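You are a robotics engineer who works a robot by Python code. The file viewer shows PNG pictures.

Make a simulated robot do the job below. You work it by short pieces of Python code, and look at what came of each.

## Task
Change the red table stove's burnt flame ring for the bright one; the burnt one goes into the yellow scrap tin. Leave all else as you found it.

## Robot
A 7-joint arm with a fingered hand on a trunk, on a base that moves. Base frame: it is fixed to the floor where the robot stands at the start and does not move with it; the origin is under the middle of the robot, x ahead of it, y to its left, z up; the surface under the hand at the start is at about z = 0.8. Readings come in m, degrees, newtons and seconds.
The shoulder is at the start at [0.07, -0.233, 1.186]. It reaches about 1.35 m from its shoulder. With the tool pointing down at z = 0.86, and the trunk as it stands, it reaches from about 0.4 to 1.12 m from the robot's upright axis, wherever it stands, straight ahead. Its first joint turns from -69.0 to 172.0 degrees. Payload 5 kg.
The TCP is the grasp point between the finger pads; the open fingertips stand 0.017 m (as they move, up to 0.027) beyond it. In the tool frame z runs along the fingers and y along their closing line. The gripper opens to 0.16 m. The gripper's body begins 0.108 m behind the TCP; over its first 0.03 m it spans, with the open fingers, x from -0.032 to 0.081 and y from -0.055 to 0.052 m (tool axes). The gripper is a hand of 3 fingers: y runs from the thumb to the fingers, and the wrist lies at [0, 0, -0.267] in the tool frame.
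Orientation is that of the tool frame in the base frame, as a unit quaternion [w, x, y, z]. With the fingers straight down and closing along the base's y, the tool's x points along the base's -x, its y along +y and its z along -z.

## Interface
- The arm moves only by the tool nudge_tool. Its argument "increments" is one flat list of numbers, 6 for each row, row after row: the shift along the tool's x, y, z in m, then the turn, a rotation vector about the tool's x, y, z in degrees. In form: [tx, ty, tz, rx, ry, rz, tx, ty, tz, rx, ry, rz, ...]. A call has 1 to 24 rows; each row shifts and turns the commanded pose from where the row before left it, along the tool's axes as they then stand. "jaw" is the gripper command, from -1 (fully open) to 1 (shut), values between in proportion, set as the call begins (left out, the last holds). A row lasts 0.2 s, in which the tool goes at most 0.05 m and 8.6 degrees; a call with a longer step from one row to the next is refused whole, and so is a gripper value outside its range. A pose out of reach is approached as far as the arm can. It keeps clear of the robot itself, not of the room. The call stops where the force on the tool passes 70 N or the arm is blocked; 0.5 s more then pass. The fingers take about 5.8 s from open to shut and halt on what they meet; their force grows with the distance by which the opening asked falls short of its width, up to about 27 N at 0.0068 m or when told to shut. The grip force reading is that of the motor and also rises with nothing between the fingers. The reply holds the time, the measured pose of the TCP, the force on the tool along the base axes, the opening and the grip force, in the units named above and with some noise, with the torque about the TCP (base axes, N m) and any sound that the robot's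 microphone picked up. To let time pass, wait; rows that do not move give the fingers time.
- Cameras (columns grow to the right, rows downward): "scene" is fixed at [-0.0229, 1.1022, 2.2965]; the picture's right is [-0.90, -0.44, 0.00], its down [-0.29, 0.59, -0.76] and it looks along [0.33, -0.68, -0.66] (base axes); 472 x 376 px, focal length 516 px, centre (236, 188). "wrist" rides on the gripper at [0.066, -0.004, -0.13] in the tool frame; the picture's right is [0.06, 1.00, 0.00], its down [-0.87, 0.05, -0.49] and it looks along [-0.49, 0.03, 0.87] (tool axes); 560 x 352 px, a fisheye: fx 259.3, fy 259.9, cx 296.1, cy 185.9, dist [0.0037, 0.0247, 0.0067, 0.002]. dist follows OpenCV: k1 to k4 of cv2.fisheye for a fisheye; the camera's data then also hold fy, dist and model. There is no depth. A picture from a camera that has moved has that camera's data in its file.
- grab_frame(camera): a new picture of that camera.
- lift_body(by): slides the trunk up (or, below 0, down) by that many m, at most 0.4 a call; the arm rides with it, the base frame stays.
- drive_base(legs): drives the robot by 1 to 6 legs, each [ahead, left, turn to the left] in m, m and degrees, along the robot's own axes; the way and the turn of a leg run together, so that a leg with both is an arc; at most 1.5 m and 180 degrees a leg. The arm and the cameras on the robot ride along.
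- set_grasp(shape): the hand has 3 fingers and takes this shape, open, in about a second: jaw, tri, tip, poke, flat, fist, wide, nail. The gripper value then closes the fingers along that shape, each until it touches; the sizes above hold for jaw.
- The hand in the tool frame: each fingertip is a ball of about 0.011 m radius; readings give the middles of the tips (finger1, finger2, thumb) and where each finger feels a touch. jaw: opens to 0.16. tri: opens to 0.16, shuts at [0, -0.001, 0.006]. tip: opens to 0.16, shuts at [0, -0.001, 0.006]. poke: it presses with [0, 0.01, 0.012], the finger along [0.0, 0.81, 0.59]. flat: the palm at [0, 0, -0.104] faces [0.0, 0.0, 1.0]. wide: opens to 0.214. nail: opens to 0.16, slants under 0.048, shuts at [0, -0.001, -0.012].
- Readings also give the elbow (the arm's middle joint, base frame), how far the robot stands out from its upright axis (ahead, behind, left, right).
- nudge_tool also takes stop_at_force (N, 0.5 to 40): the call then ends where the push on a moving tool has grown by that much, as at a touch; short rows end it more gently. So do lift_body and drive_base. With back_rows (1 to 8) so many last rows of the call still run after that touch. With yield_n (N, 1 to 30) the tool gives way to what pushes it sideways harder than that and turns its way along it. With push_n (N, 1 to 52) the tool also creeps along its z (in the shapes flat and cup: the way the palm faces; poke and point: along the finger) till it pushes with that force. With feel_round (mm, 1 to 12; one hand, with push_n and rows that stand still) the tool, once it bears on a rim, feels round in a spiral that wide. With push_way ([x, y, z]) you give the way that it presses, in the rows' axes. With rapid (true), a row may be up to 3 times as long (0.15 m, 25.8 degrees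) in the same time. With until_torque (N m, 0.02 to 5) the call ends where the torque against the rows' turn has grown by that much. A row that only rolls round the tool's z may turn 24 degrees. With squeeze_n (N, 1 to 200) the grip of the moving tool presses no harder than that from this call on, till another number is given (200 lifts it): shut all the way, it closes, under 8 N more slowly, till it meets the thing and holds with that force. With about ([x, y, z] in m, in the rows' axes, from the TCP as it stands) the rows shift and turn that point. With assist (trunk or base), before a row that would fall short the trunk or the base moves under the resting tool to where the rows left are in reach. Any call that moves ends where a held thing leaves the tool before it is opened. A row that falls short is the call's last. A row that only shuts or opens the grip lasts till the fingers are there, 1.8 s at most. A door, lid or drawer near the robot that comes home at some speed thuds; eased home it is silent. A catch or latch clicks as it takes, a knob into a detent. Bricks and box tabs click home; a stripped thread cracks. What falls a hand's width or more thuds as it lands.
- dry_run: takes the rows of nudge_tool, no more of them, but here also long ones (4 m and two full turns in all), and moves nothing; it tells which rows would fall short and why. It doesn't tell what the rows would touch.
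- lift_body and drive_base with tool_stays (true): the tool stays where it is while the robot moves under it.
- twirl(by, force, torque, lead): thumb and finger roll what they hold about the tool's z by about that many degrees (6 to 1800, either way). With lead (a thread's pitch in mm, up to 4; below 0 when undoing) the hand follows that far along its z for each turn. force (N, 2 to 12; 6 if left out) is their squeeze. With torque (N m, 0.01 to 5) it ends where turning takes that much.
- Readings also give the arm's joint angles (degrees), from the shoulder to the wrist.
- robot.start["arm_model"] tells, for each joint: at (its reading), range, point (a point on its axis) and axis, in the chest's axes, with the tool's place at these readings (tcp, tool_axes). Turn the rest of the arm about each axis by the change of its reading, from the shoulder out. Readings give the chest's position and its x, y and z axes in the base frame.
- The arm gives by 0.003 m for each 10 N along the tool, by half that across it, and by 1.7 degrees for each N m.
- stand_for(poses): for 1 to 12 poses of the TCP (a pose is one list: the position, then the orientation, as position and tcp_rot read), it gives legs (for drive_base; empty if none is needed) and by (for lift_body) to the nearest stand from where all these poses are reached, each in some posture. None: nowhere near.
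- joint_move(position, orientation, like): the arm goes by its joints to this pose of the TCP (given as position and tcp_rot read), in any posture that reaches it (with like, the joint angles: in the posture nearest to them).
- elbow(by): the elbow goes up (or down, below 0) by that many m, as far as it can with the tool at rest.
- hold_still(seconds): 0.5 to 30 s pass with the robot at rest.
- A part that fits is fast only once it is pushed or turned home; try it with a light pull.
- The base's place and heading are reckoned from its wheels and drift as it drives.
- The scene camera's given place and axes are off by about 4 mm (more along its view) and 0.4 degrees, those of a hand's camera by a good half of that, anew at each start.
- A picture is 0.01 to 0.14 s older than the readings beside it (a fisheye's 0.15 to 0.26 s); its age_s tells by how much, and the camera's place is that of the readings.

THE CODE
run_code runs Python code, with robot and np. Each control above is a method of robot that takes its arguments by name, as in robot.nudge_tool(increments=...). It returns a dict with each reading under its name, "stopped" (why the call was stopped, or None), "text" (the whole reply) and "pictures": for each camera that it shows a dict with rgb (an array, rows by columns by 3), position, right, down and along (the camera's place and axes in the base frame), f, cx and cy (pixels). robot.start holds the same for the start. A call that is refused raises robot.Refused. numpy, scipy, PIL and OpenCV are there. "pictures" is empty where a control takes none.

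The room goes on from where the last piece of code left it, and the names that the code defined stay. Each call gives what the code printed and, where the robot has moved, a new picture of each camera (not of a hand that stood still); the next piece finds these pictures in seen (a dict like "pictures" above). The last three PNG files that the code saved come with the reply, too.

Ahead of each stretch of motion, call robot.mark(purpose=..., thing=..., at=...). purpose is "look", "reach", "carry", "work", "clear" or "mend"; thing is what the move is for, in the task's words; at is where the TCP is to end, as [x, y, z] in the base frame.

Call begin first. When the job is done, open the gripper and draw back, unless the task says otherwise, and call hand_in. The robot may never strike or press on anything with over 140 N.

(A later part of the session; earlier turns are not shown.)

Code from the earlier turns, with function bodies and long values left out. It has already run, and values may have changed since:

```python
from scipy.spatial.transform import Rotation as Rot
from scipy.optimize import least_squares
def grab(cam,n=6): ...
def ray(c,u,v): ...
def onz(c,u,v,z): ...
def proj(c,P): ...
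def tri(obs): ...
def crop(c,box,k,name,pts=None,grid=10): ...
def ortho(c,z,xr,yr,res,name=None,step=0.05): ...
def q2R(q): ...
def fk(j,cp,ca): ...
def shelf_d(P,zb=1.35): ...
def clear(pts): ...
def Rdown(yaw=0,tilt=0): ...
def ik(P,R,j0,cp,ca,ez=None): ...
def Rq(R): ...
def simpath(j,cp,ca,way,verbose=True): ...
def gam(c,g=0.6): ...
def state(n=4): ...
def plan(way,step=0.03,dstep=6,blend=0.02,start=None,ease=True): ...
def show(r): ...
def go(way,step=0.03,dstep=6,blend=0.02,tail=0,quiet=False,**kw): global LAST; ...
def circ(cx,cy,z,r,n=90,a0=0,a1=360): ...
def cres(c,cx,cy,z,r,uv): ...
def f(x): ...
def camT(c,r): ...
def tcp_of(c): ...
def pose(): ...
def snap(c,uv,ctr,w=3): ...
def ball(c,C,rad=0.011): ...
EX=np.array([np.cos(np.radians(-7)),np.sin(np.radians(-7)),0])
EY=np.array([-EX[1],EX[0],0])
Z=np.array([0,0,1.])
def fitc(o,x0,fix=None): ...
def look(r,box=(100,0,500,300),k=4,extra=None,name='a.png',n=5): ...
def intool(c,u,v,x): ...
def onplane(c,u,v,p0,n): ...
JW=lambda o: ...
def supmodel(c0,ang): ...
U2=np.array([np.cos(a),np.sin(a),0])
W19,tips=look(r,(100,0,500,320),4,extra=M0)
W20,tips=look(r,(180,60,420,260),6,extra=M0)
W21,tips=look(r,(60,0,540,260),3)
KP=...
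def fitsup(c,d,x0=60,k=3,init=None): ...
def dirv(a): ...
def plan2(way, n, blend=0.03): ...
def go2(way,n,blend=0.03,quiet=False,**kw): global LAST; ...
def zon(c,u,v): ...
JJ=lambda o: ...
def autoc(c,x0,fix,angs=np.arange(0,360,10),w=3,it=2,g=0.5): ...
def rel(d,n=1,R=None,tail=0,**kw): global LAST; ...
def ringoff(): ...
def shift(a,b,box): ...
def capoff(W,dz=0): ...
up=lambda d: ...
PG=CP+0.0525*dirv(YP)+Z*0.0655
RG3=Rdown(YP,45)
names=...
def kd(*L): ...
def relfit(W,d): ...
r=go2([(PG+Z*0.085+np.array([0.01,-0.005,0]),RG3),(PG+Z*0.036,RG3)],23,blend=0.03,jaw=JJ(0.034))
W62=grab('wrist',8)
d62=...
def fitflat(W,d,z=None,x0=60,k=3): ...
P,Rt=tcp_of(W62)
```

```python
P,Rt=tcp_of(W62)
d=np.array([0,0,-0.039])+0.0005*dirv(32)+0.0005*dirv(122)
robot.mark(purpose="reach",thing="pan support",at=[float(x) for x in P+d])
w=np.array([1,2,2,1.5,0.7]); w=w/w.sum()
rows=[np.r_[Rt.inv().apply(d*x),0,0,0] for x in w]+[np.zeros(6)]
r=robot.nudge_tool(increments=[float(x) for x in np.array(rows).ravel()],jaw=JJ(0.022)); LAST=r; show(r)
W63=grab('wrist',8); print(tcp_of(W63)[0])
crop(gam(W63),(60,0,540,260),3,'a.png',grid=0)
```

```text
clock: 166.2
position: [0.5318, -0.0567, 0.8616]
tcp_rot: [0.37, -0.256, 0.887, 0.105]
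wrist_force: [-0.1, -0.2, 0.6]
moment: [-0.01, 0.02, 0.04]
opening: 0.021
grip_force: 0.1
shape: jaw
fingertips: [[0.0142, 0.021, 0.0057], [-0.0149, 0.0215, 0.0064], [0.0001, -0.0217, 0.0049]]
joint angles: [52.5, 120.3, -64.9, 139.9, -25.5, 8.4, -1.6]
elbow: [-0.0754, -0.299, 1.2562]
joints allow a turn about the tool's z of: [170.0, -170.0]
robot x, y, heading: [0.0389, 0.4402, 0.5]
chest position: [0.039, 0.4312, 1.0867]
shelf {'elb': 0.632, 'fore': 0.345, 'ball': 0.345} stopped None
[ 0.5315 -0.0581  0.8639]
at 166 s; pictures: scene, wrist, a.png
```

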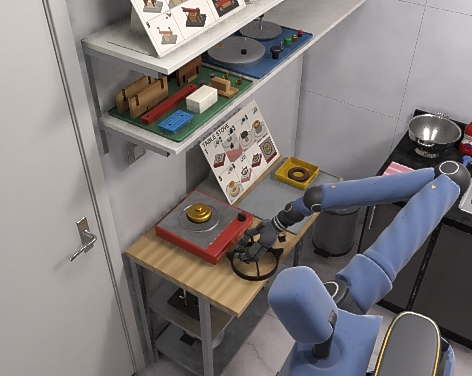

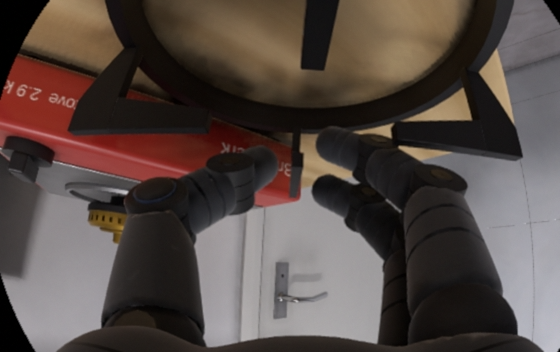

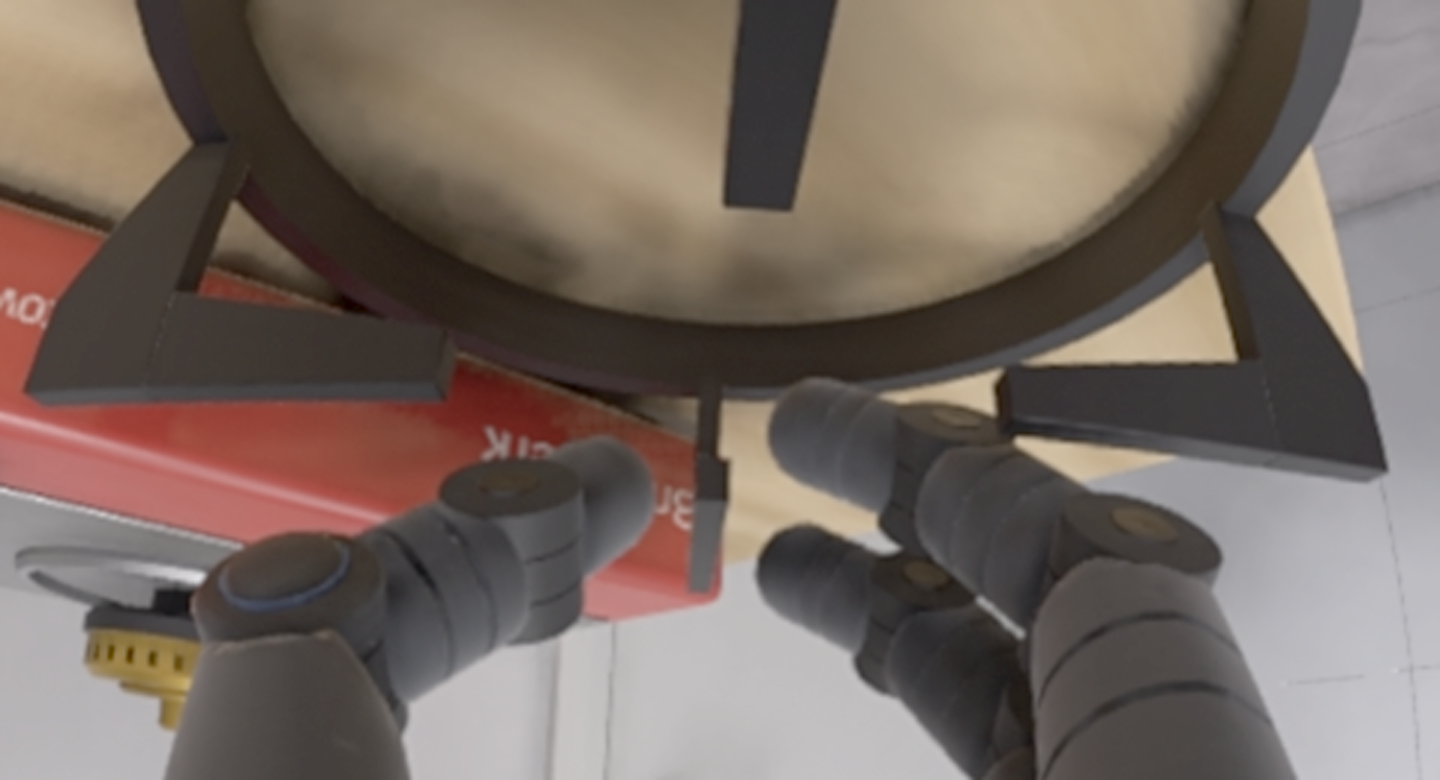

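```python
r=robot.nudge_tool(increments=[0.0]*18,jaw=1,squeeze_n=200); LAST=r; show(r)
W64=grab('wrist',8); print(tcp_of(W64)[0])
crop(gam(W64),(60,0,540,260),3,'a.png',grid=0)
```

```text
clock: 168.2
position: [0.5327, -0.0565, 0.8612]
tcp_rot: [0.372, -0.257, 0.886, 0.105]
wrist_force: [0.4, -0.7, 0.1]
mean force: [0.33, -0.42, 0.02]
moment: [-0.03, -0.14, 0.11]
opening: 0.0023
grip_force: 26.9
shape: jaw
fingertips: [[0.0149, 0.0055, 0.0044], [-0.0148, 0.0111, 0.0056], [-0.0004, -0.01, 0.0036]]
touch: [[0.0089, 0.0039, -0.0023], [-0.0142, 0.0041, 0.0072], [0.0001, -0.0019, 0.0033]]
joint angles: [52.5, 120.2, -65.1, 139.9, -25.3, 8.3, -2.0]
elbow: [-0.0793, -0.299, 1.2542]
joints allow a turn about the tool's z of: [170.0, -170.0]
robot x, y, heading: [0.0389, 0.4402, 0.5]
chest position: [0.0391, 0.431, 1.0866]
shelf {'elb': 0.631, 'fore': 0.345, 'ball': 0.345} stopped None
[ 0.5317 -0.0577  0.8609]
at 168 s; pictures: scene, wrist, a.png
```

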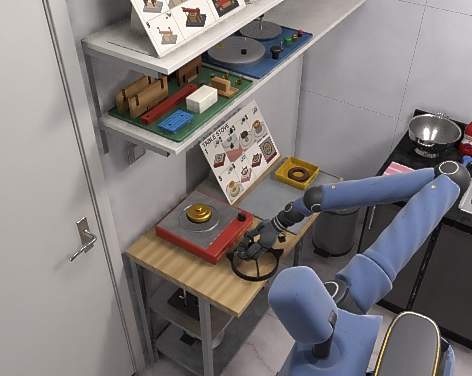

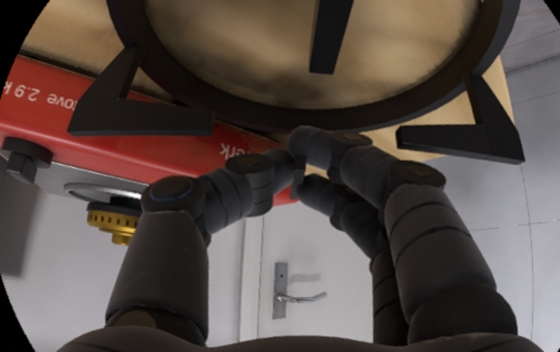

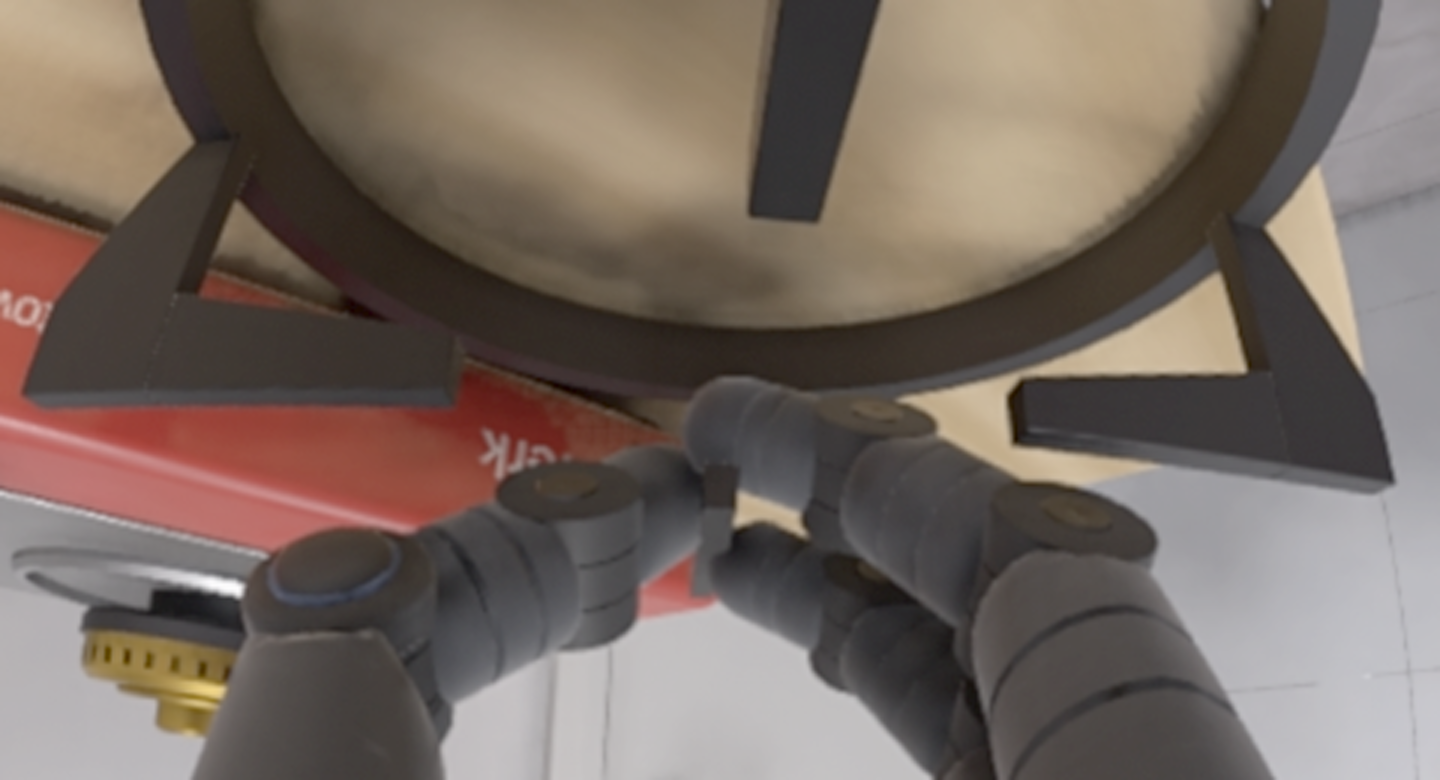

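```python
P,Rt=pose()
robot.mark(purpose="carry",thing="pan support",at=[0.80,-0.12,0.925])
r=go2([(P+Z*0.05-0.004*dirv(58),Rt)],10)
W65=grab('wrist',8); print(tcp_of(W65)[0])
crop(gam(W65),(60,0,540,260),3,'a.png',grid=0)
```

```text
clock: 170.4
position: [0.5303, -0.0601, 0.9121]
tcp_rot: [0.37, -0.255, 0.887, 0.108]
wrist_force: [-0.9, 0.7, -5.8]
moment: [0.07, -0.26, 0.02]
opening: 0.0019
grip_force: 27.8
shape: jaw
fingertips: [[0.0143, 0.008, 0.0047], [-0.0147, 0.0106, 0.0049], [-0.0001, -0.0099, 0.0023]]
touch: [[0.0105, 0.0073, -0.0027], [-0.0138, 0.0031, 0.005], [-0.0014, -0.0009, 0.0031]]
joint angles: [53.9, 122.5, -58.7, 139.7, -29.2, 13.6, 2.7]
elbow: [-0.0963, -0.2884, 1.2638]
joints allow a turn about the tool's z of: [170.0, -170.0]
robot x, y, heading: [0.0389, 0.4402, 0.5]
chest position: [0.0392, 0.431, 1.0862]
shelf {'elb': 0.65, 'fore': 0.323, 'ball': 0.323} stopped None
[ 0.5299 -0.0598  0.9122]
at 170 s; pictures: scene, wrist, a.png
```

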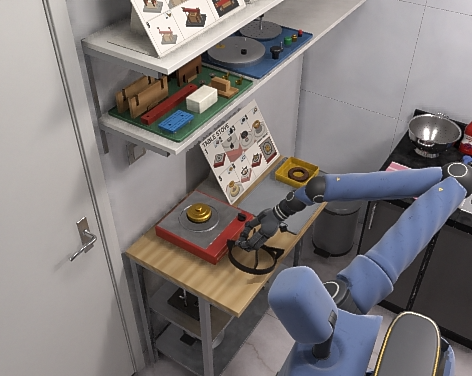

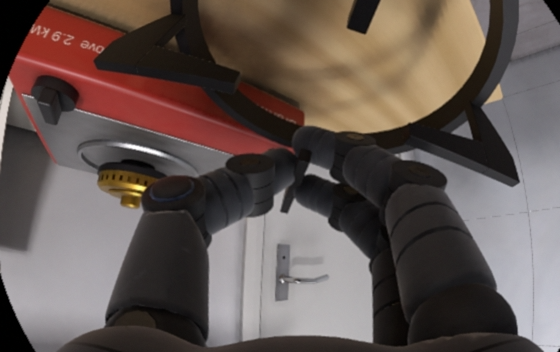

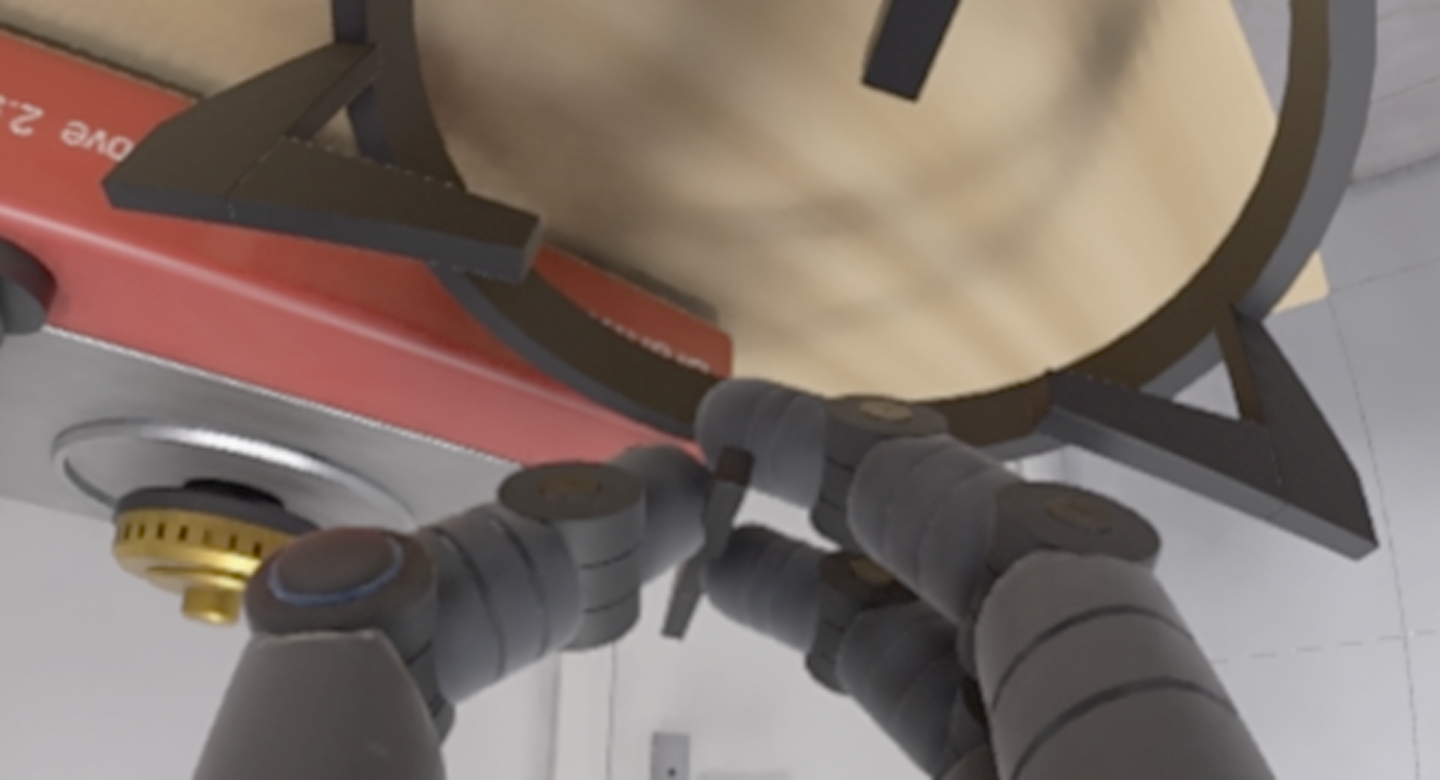

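```python
d65=kd((521,257),(520,283),(535,217),(102,181),(113,205),(287,133),(1053,408),(1037,428),(1050,371),(1379,545),(1357,561),(1268,424),(865,84),(916,101),(661,634))
c65,R65=relfit(W65,d65)
P,Rt=tcp_of(W65)
cT=Rt.inv().apply(c65-P); RT=Rt.inv()*R65
SM=supmodel([0,0,0],0)
def supat(P,R): return (R*RT).apply(SM)+P+R.apply(cT)
RG4=Rdown(46,45); Rs=RG4*RT; off=RG4.apply(cT); n=Rs.apply([0,0,1]); print(Rs.as_euler('ZYX',degrees=True),off,'tilt',np.degrees(np.arccos(n[2])),'low dir',np.degrees(np.arctan2(n[1],n[0]))%360)
BC=np.array([0.7585,-0.1522,0.860])
def gap(X):
    q=X-BC; rr=np.hypot(q[:,0],q[:,1]); ex=q@EX; ey=q@EY
    def cyl(r,top): return np.hypot(np.maximum(rr-r,0),np.maximum(X[:,2]-top,0)).min()
    body=np.sqrt(np.maximum(-0.165-ex,0)**2+np.maximum(np.abs(ey)-0.14,0)**2+np.maximum(X[:,2]-0.86,0)**2).min()
    kn=np.hypot(np.maximum(np.hypot(X[:,0]-0.60,X[:,1]+0.225)-0.025,0),np.maximum(X[:,2]-0.887,0)).min()
    return np.round([body,kn,cyl(0.05,0.899),cyl(0.014,0.916)],3)
low=np.array([n[0],n[1],0]); low/=np.linalg.norm(low)
PH=BC-off; PH[2]=0.975; PH=PH+0.004*low; print(PH)
way=[([0.545,-0.06,1.005],Rdown(33,45)),([PH[0],PH[1],1.015],RG4),(PH,RG4)]
rows=plan2(way,24,0.04)
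p,R=P.copy(),Rt
for w in rows:
    p=p+R.apply(w[:3]); R=R*Rot.from_rotvec(w[3:],degrees=True); X=supat(p,R); print(p.round(3),X[:,2].min().round(3),gap(X))
print(robot.dry_run(increments=[float(x) for x in rows.ravel()])['text'])
simpath(LAST['joint angles'],LAST['chest position'],LAST['chest axes'],[('a',way[0][0],33,45),('b',way[1][0],46,45),('c',PH,46,45)])
```

```text
sup [ 0.4873 -0.0649  0.8404] yaw pitch roll [ 24.4 -11.8  11.1] rms 1.56
lowest [ 0.4546 -0.146   0.8151] highest 0.8657897257433486
  TCP in support [ 0.0547 -0.0008  0.0632] hand rel [-10.1  12.2   6.6]
[ 38.2418 -11.5219  10.9357] [-0.0403 -0.0155 -0.0716] tilt 15.834204122946264 low dir 262.29034192762185
[ 0.7983 -0.1407  0.975 ]
[ 0.53  -0.06   0.914] 0.817 [0.024 0.061 0.144 0.18 ]
[ 0.531 -0.06   0.919] 0.822 [0.023 0.061 0.143 0.179]
[ 0.532 -0.06   0.928] 0.831 [0.022 0.06  0.142 0.178]
[ 0.535 -0.06   0.941] 0.844 [0.023 0.059 0.139 0.175]
[ 0.537 -0.06   0.957] 0.86 [0.031 0.062 0.137 0.173]
[ 0.541 -0.06   0.976] 0.879 [0.045 0.069 0.133 0.169]
[ 0.551 -0.063  0.994] 0.897 [0.056 0.069 0.125 0.159]
[ 0.569 -0.068  1.004] 0.908 [0.06  0.06  0.109 0.141]
[ 0.589 -0.074  1.007] 0.91 [0.057 0.048 0.089 0.12 ]
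[ 0.609 -0.08   1.008] 0.911 [0.054 0.039 0.071 0.099]
[ 0.629 -0.087  1.008] 0.912 [0.053 0.031 0.053 0.078]
[ 0.648 -0.093  1.009] 0.913 [0.053 0.028 0.04  0.058]
[ 0.669 -0.099  1.01 ] 0.913 [0.053 0.027 0.031 0.039]
[ 0.689 -0.106  1.011] 0.914 [0.054 0.028 0.027 0.023]
[ 0.708 -0.112  1.011] 0.915 [0.055 0.03  0.025 0.018]
[ 0.729 -0.119  1.012] 0.916 [0.056 0.035 0.025 0.02 ]
[ 0.749 -0.125  1.013] 0.917 [0.057 0.043 0.026 0.033]
[ 0.769 -0.131  1.014] 0.917 [0.057 0.052 0.032 0.05 ]
[ 0.787 -0.137  1.014] 0.917 [0.057 0.063 0.041 0.068]
[ 0.797 -0.14   1.004] 0.907 [0.047 0.065 0.042 0.075]
[ 0.798 -0.141  0.991] 0.895 [0.035 0.06  0.042 0.064]
[ 0.798 -0.141  0.982] 0.886 [0.026 0.058 0.041 0.057]
[ 0.798 -0.141  0.977] 0.881 [0.021 0.058 0.04  0.054]
[ 0.798 -0.141  0.975] 0.879 [0.019 0.058 0.04  0.052]
every row is in reach
fingertips at the last pose, as now bent (base frame): [[0.789, -0.141, 0.96], [0.802, -0.124, 0.981], [0.808, -0.146, 0.972]]
   a [ 53. 123. -45. 136. -35.  22.   9.] 0.0 [-0.1  -0.28  1.28] [ 0.31 -0.17  1.25] 0.279
   b [ -6. 111.   4. 100. -36.  38.  -8.] 0.0 [ 0.17 -0.32  1.29] [ 0.59 -0.27  1.26] 0.042
   c [ -8. 110.   3. 100. -35.  35.  -9.] 0.0 [ 0.17 -0.32  1.27] [ 0.6  -0.27  1.22] 0.079
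at 170 s; pictures: scene, wrist
```

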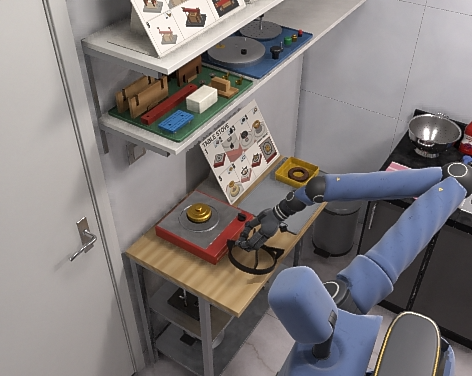

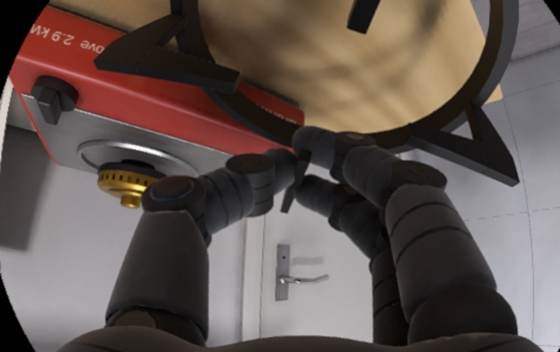

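```python
robot.mark(purpose="carry",thing="pan support",at=[0.80,-0.12,0.925])
r=go2(way,24,blend=0.04)
W66=grab('wrist',8); print(tcp_of(W66)[0])
crop(gam(W66),(60,0,540,260),3,'a.png',grid=0)
S=grab('scene',8); crop(S,(150,150,270,270),8,'b.png')
```

```text
clock: 176.4
position: [0.798, -0.1408, 0.9731]
tcp_rot: [0.35, -0.36, 0.852, 0.148]
wrist_force: [0.7, 0.5, -6.3]
moment: [0.16, -0.24, 0.03]
opening: 0.0018
grip_force: 27.0
shape: jaw
fingertips: [[0.0143, 0.008, 0.0047], [-0.0147, 0.0106, 0.0049], [0.0007, -0.0098, 0.0037]]
touch: [[0.0111, 0.0053, -0.0032], [-0.0142, 0.0015, 0.0057], [-0.0021, -0.0021, 0.0036]]
joint angles: [-7.9, 107.1, 7.8, 101.2, -40.2, 33.2, -11.1]
elbow: [0.1762, -0.3321, 1.25]
joints allow a turn about the tool's z of: [190.0, -190.0]
robot x, y, heading: [0.0389, 0.4402, 0.5]
chest position: [0.0432, 0.4309, 1.0849]
shelf {'elb': 0.379, 'fore': 0.072, 'ball': 0.072} stopped None
[ 0.8    -0.1407  0.9752]
at 176 s; pictures: scene, wrist, a.png, b.png
```

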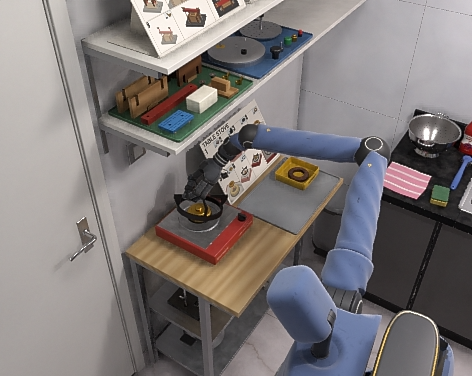

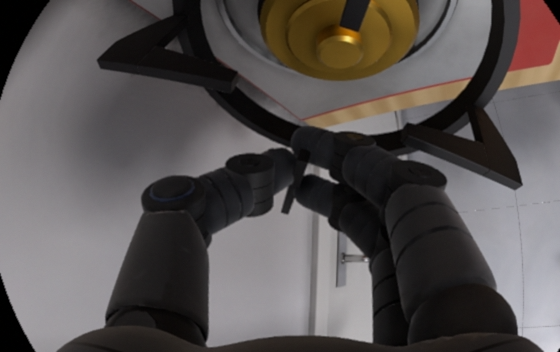

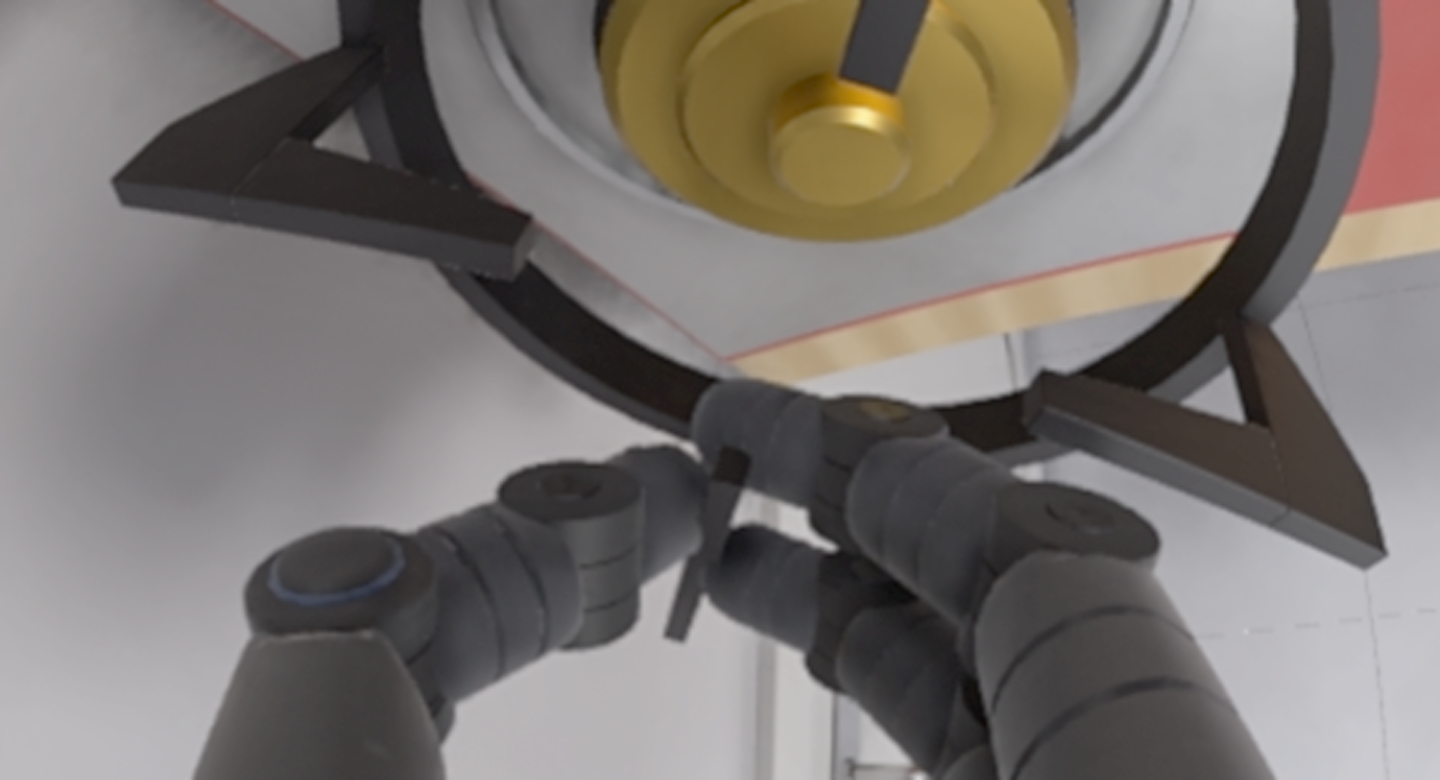

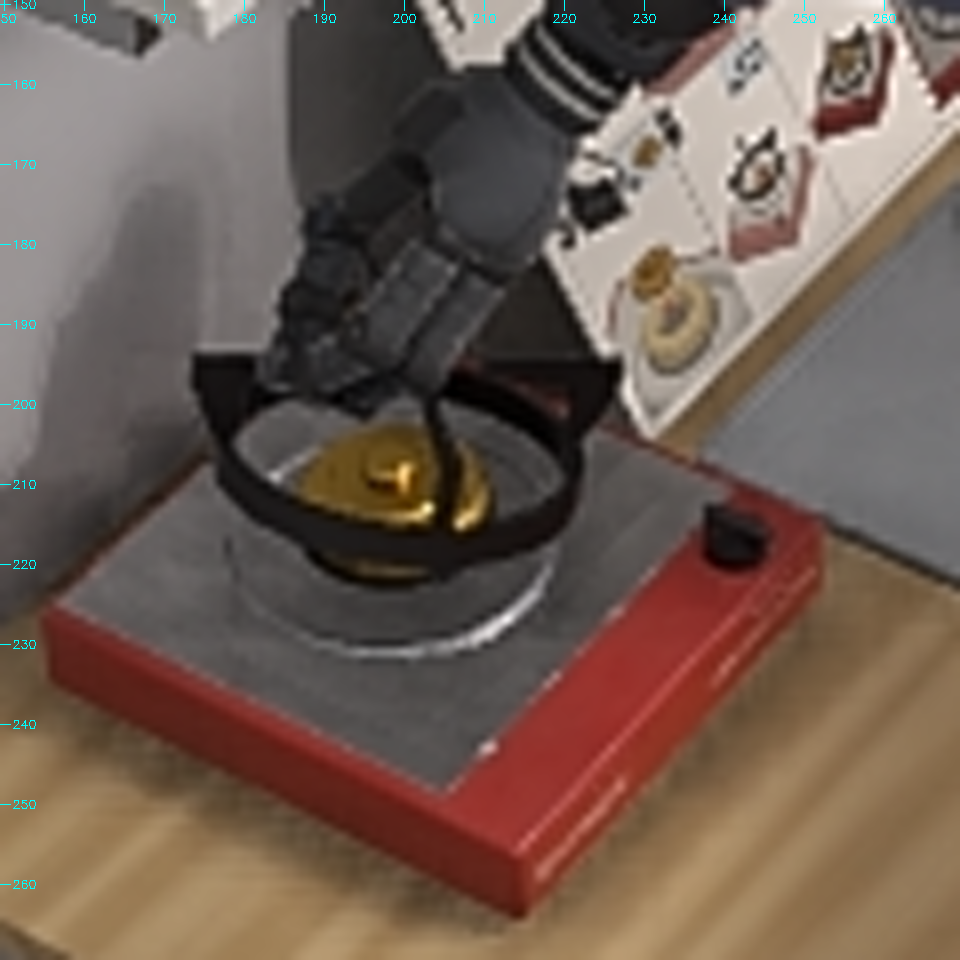

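```python
d66=kd((514,250),(514,278),(529,215),(111,179),(122,204),(288,138),(1045,405),(1028,428),(1042,371),(1388,555),(1366,568),(1272,429),(838,77),(894,93),(664,637))
c66,R66=relfit(W66,d66)
def burner(W,c0=(0.7585,-0.1522)):
    k,e3=autoc(W,[*c0,0.913,0.0129],{2:0.913,3:0.0129},angs=np.arange(-60,150,10),w=3,g=0.7)
    f,e=autoc(W,[k[0],k[1],0.8965,0.0475],{2:0.8965},angs=np.arange(-30,120,6),w=3,g=0.7)
    print('knob',k,e3,'ring',f,e); return k,f
k,f=burner(W66)
for W in (W19,W20,W21): burner(W)
crop(gam(W66),(130,0,530,200),3,'a.png',grid=0,pts=np.concatenate([circ(*k,30),circ(*f,60),circ(k[0],k[1],0.860,0.082,90),circ(k[0],k[1],0.866,0.080,90),R66.apply(SM)+c66]))
crop(gam(W66),(190,0,480,100),5,'b.png',grid=0,pts=np.concatenate([circ(*k,30),circ(*f,60),circ(k[0],k[1],0.860,0.082,90),circ(k[0],k[1],0.866,0.080,90)]))
n=R66.apply([0,0,1]); print('tilt',np.degrees(np.arccos(n[2])),'low dir',np.degrees(np.arctan2(n[1],n[0]))%360)
inner=R66.apply(circ(0,0,0,0.084,25))+c66
for p in inner: print(round(np.degrees(np.arctan2(p[1]-k[1],p[0]-k[0]))%360),np.hypot(p[0]-k[0],p[1]-k[1]).round(4),p[2].round(4))
```

```text
sup [ 0.7595 -0.1559  0.904 ] yaw pitch roll [ 39.3 -11.8  12.4] rms 1.22
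lowest [ 0.7552 -0.2428  0.8773] highest 0.930639712621687
  TCP in support [ 0.0546 -0.0004  0.0629] hand rel [-11.7  12.7   5.2]
knob [ 0.7616 -0.1509  0.913   0.0129] 0.29 ring [ 0.7607 -0.1521  0.8965  0.0466] 0.23
knob [ 0.7599 -0.1521  0.913   0.0129] 0.27 ring [ 0.7603 -0.1519  0.8965  0.0459] 0.12
knob [ 0.76   -0.1528  0.913   0.0128] 0.39 ring [ 0.7644 -0.1482  0.8965  0.0423] 0.67
knob [ 0.7609 -0.151   0.913   0.0129] 0.4 ring [ 0.7623 -0.1497  0.8965  0.0447] 0.3
tilt 17.055543877010457 low dir 266.2902886687791
37 0.0775 0.9212
54 0.0761 0.9251
70 0.0752 0.9277
87 0.0752 0.9286
103 0.0761 0.9278
120 0.0778 0.9254
135 0.08 0.9216
150 0.0822 0.9165
165 0.0843 0.9106
179 0.0858 0.9042
193 0.0868 0.8979
207 0.0871 0.8919
221 0.087 0.8867
235 0.0865 0.8828
250 0.0859 0.8802
264 0.0854 0.8793
279 0.085 0.8801
294 0.0848 0.8825
309 0.0846 0.8863
323 0.0842 0.8914
338 0.0835 0.8973
352 0.0825 0.9037
7 0.081 0.91
22 0.0793 0.916
37 0.0775 0.9212
at 176 s; pictures: a.png, b.png
```

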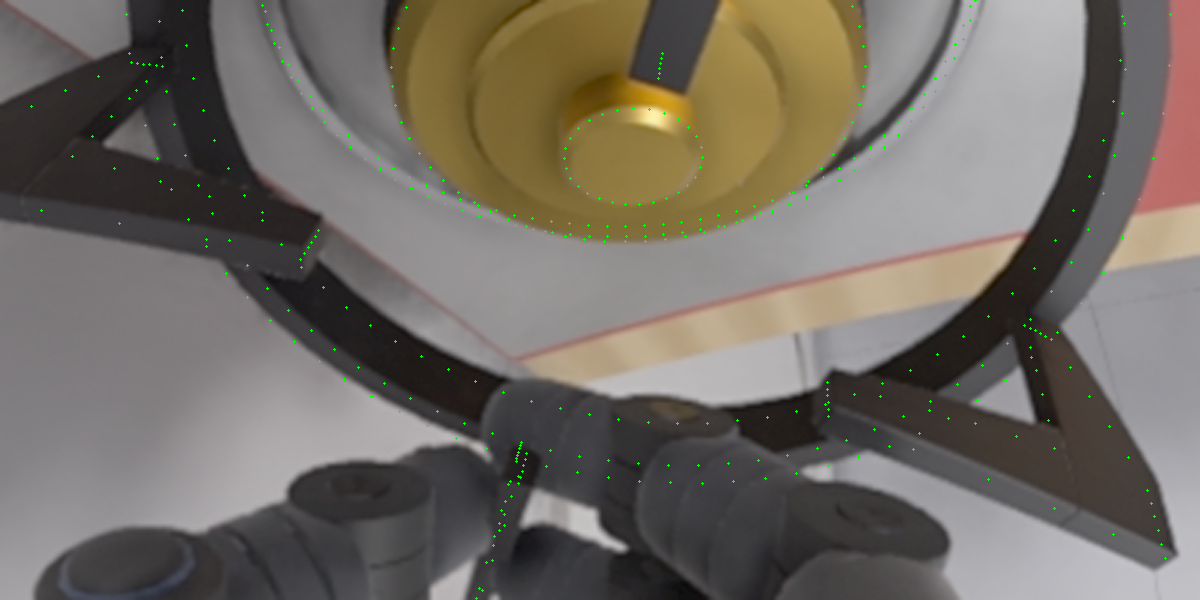

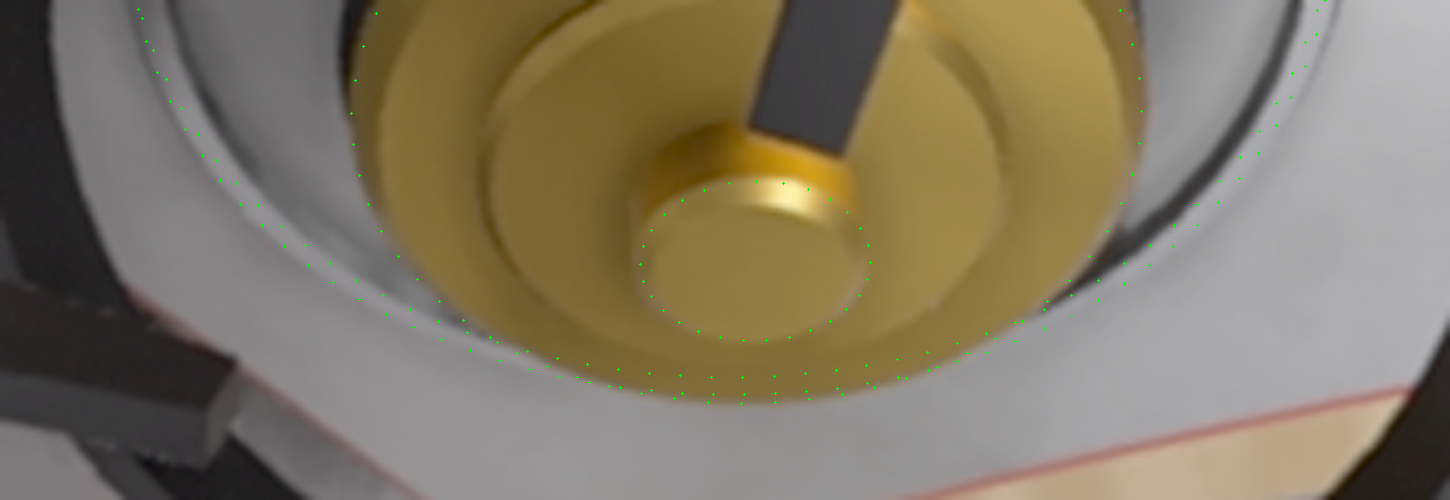

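```python
P,Rt=tcp_of(W66)
n=R66.apply([0,0,1]); low=np.array([n[0],n[1],0]); low/=np.linalg.norm(low); tl=np.degrees(np.arccos(n[2]))
ax=np.cross(n,Z); ax/=np.linalg.norm(ax)
bot=R66.apply(circ(0,0,0,0.091,361))+c66; E=bot[bot[:,2].argmin()]
sh=0.0015*low+np.array([0.0008,0,0])+Z*(0.860-E[2])
def piv(t): 
    Q=Rot.from_rotvec(ax*np.radians(tl-t)); return E+sh+Q.apply(P-E), E+sh+Q.apply(c66-E),(Q*R66).as_euler('ZYX',degrees=True)
for t in (tl,12,8,4,0): print(t,*piv(t))
robot.mark(purpose="carry",thing="pan support",at=[float(x) for x in piv(0)[0]])
pts=[P,P+sh*np.array([.6,.6,.2]),P+sh*np.array([1,1,.5]),P+sh*np.array([1,1,.8]),P+sh]+[piv(t)[0] for t in np.linspace(tl,4.5,8)[1:]]
rows=[np.r_[Rt.inv().apply(b-a),0,0,0] for a,b in zip(pts[:-1],pts[1:])]+[np.zeros(6)]*2
r=robot.nudge_tool(increments=[float(x) for x in np.array(rows).ravel()],stop_at_force=12); LAST=r; show(r)
W67=grab('wrist',8); print(tcp_of(W67)[0])
crop(gam(W67),(60,0,540,260),3,'a.png',grid=0)
S=grab('scene',8); crop(S,(150,150,270,270),8,'b.png')
```

```text
17.055543877010457 [ 0.8007 -0.1422  0.9579] [ 0.7602 -0.1574  0.8867] [ 39.3209 -11.8242  12.3802]
12 [ 0.8012 -0.134   0.9483] [ 0.7604 -0.1554  0.8789] [39.9753 -8.352   8.6473]
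8 [ 0.8016 -0.1281  0.9402] [ 0.7604 -0.1543  0.8727] [40.3278 -5.5798  5.742 ]
4 [ 0.8019 -0.1228  0.9317] [ 0.7605 -0.1536  0.8663] [40.538  -2.7934  2.8642]
0 [ 0.8022 -0.1181  0.9229] [ 0.7605 -0.1534  0.86  ] [40.6079  0.     -0.    ]
clock: 179.4
position: [0.8011, -0.1243, 0.9326]
tcp_rot: [0.349, -0.359, 0.852, 0.148]
wrist_force: [0.3, 0.1, -4.0]
mean force: [-0.08, -0.01, -3.89]
moment: [-0.05, -0.15, 0.01]
opening: 0.0011
grip_force: 26.9
shape: jaw
fingertips: [[0.0147, 0.0058, 0.0035], [-0.0154, 0.0113, 0.0063], [0.0006, -0.0104, 0.0029]]
touch: [[0.01, 0.0061, -0.004], [-0.014, 0.0029, 0.0057], [-0.001, -0.0008, 0.0036]]
joint angles: [-11.4, 105.9, 8.1, 103.2, -37.4, 30.0, -10.7]
elbow: [0.1817, -0.334, 1.2388]
joints allow a turn about the tool's z of: [190.0, -190.0]
robot x, y, heading: [0.0389, 0.4402, 0.5]
chest position: [0.0431, 0.4312, 1.0849]
shelf {'elb': 0.375, 'fore': 0.112, 'ball': 0.112} stopped None
[ 0.801  -0.1243  0.9333]
at 179 s; pictures: scene, wrist, a.png, b.png
```

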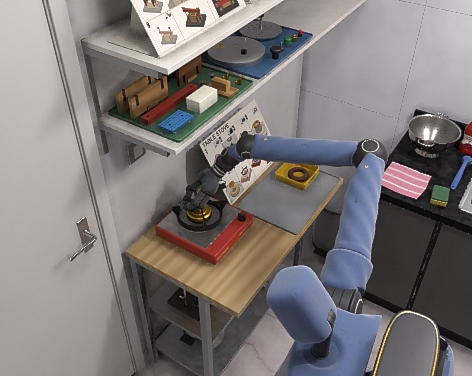

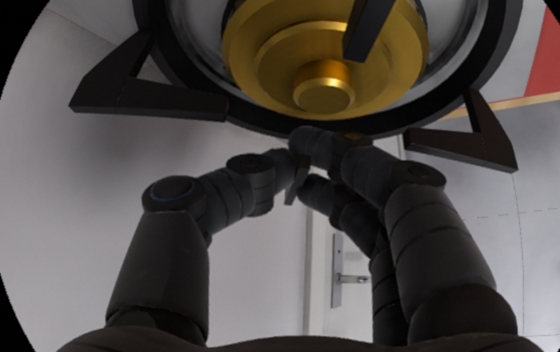

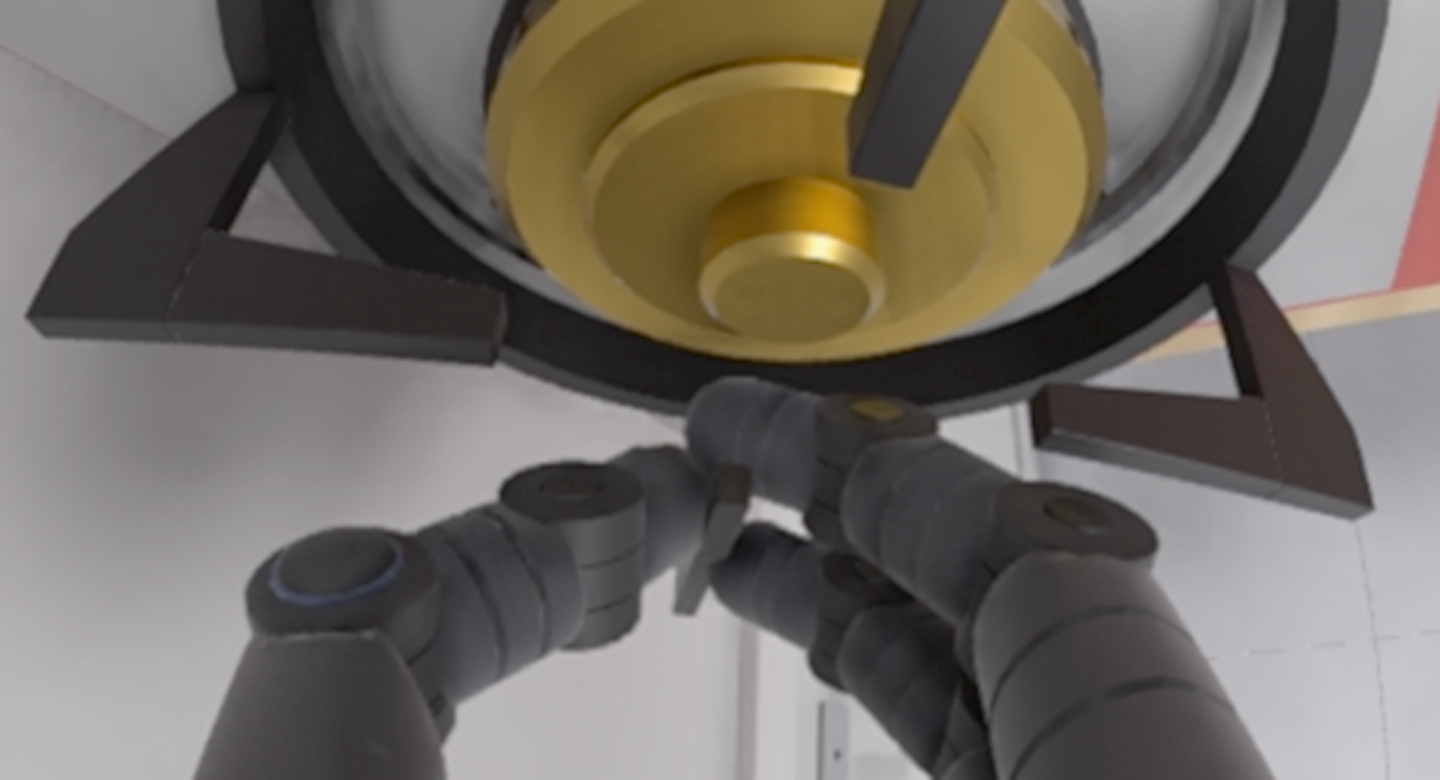

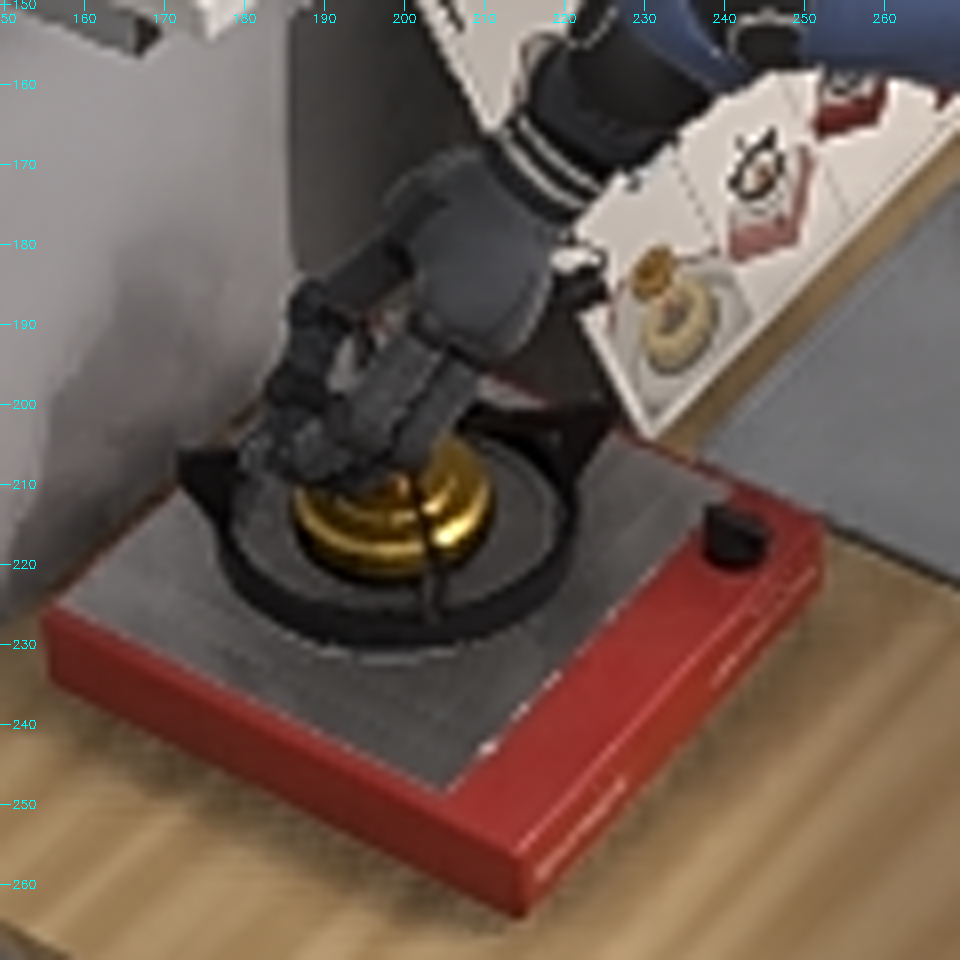

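```python
d67=kd((491,343),(494,364),(502,292),(26,316),(44,337),(206,229),(1050,428),(1036,446),(1047,384),(1374,507),(1355,520),(1264,399),(853,174),(912,187),(673,613))
c67,R67=relfit(W67,d67)
k,f=burner(W67,(0.760,-0.152))
n=R67.apply([0,0,1]); print('tilt',np.degrees(np.arccos(n[2])),'low dir',np.degrees(np.arctan2(n[1],n[0]))%360)
def disc(W,c0):
    c,e=autoc(W,[*c0,0.9005,0.031],{2:0.9005,3:0.031},angs=np.r_[np.arange(130,205,6),np.arange(240,330,6)],w=2.5,g=0.7); print('disc',c,e); return c
c=disc(W67,k[:2]); disc(W21,(0.759,-0.152)); disc(W20,(0.760,-0.152))
crop(gam(W67),(130,0,530,200),3,'a.png',grid=0,pts=np.concatenate([circ(*k,30),circ(*f,60),circ(*c,50),R67.apply(circ(0,0,0,0.084,90))+c67,R67.apply(circ(0,0,0.02,0.091,90))+c67]))
```

```text
sup [ 0.7598 -0.1538  0.8681] yaw pitch roll [40.1 -3.1  2.3] rms 1.29
lowest [ 0.7418 -0.2428  0.8619] highest 0.8742139134221082
  TCP in support [ 0.054  -0.0015  0.0626] hand rel [-2.1  3.6  5.7]
knob [ 0.7626 -0.1514  0.913   0.013 ] 0.33 ring [ 0.7579 -0.1546  0.8965  0.0517] 0.31
tilt 3.8801581756933112 low dir 257.20368127777095
disc [ 0.7615 -0.1525  0.9005  0.031 ] 0.49
disc [ 0.7599 -0.1519  0.9005  0.0313] 0.17
disc [ 0.76   -0.1527  0.9005  0.0307] 0.15
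at 179 s; pictures: a.png
```

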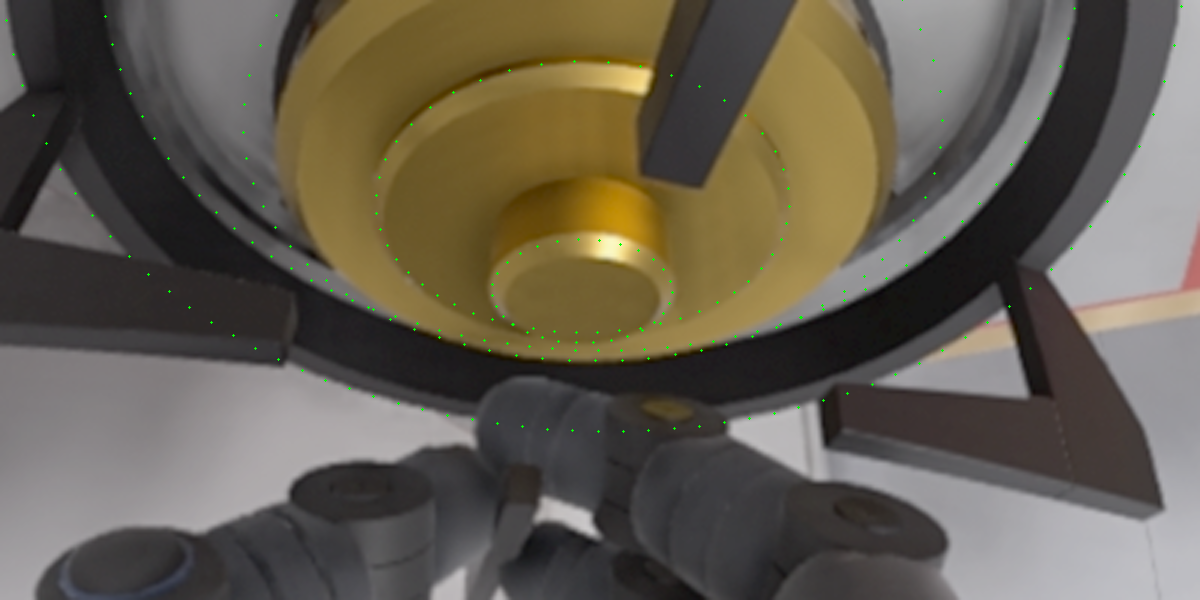

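```python
P,Rt=tcp_of(W67)
ds=[np.array([0.0008,0.005,-0.0085])/4]*4+[np.array([0,0,-0.0008])]*2
rows=[np.r_[Rt.inv().apply(d),0,0,0] for d in ds]+[np.zeros(6)]*3
r=robot.nudge_tool(increments=[float(x) for x in np.array(rows).ravel()],stop_at_force=8); LAST=r; show(r)
W68=grab('wrist',8); print(tcp_of(W68)[0])
crop(gam(W68),(60,0,540,260),3,'a.png',grid=0)
S=grab('scene',8); crop(S,(150,150,270,270),8,'b.png')
```

```text
clock: 181.4
position: [0.8025, -0.119, 0.9242]
tcp_rot: [0.348, -0.361, 0.852, 0.15]
wrist_force: [0.6, 2.2, 2.3]
mean force: [0.26, 1.25, 1.08]
moment: [-0.09, -0.09, 0.04]
opening: 0.0009
grip_force: 26.6
shape: jaw
fingertips: [[0.0151, 0.0041, 0.0038], [-0.0154, 0.0113, 0.0063], [0.0006, -0.0104, 0.0029]]
touch: [[0.0143, 0.0051, -0.0004], [-0.0153, 0.0042, 0.0062], [0.0001, -0.0011, 0.0041]]
joint angles: [-12.5, 106.0, 8.3, 103.6, -36.6, 29.4, -10.5]
elbow: [0.1873, -0.3331, 1.235]
joints allow a turn about the tool's z of: [190.0, -190.0]
robot x, y, heading: [0.0389, 0.4402, 0.5]
chest position: [0.0415, 0.4317, 1.0872]
shelf {'elb': 0.373, 'fore': 0.117, 'ball': 0.117} stopped None
[ 0.8015 -0.1201  0.9248]
at 181 s; pictures: scene, wrist, a.png, b.png
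```

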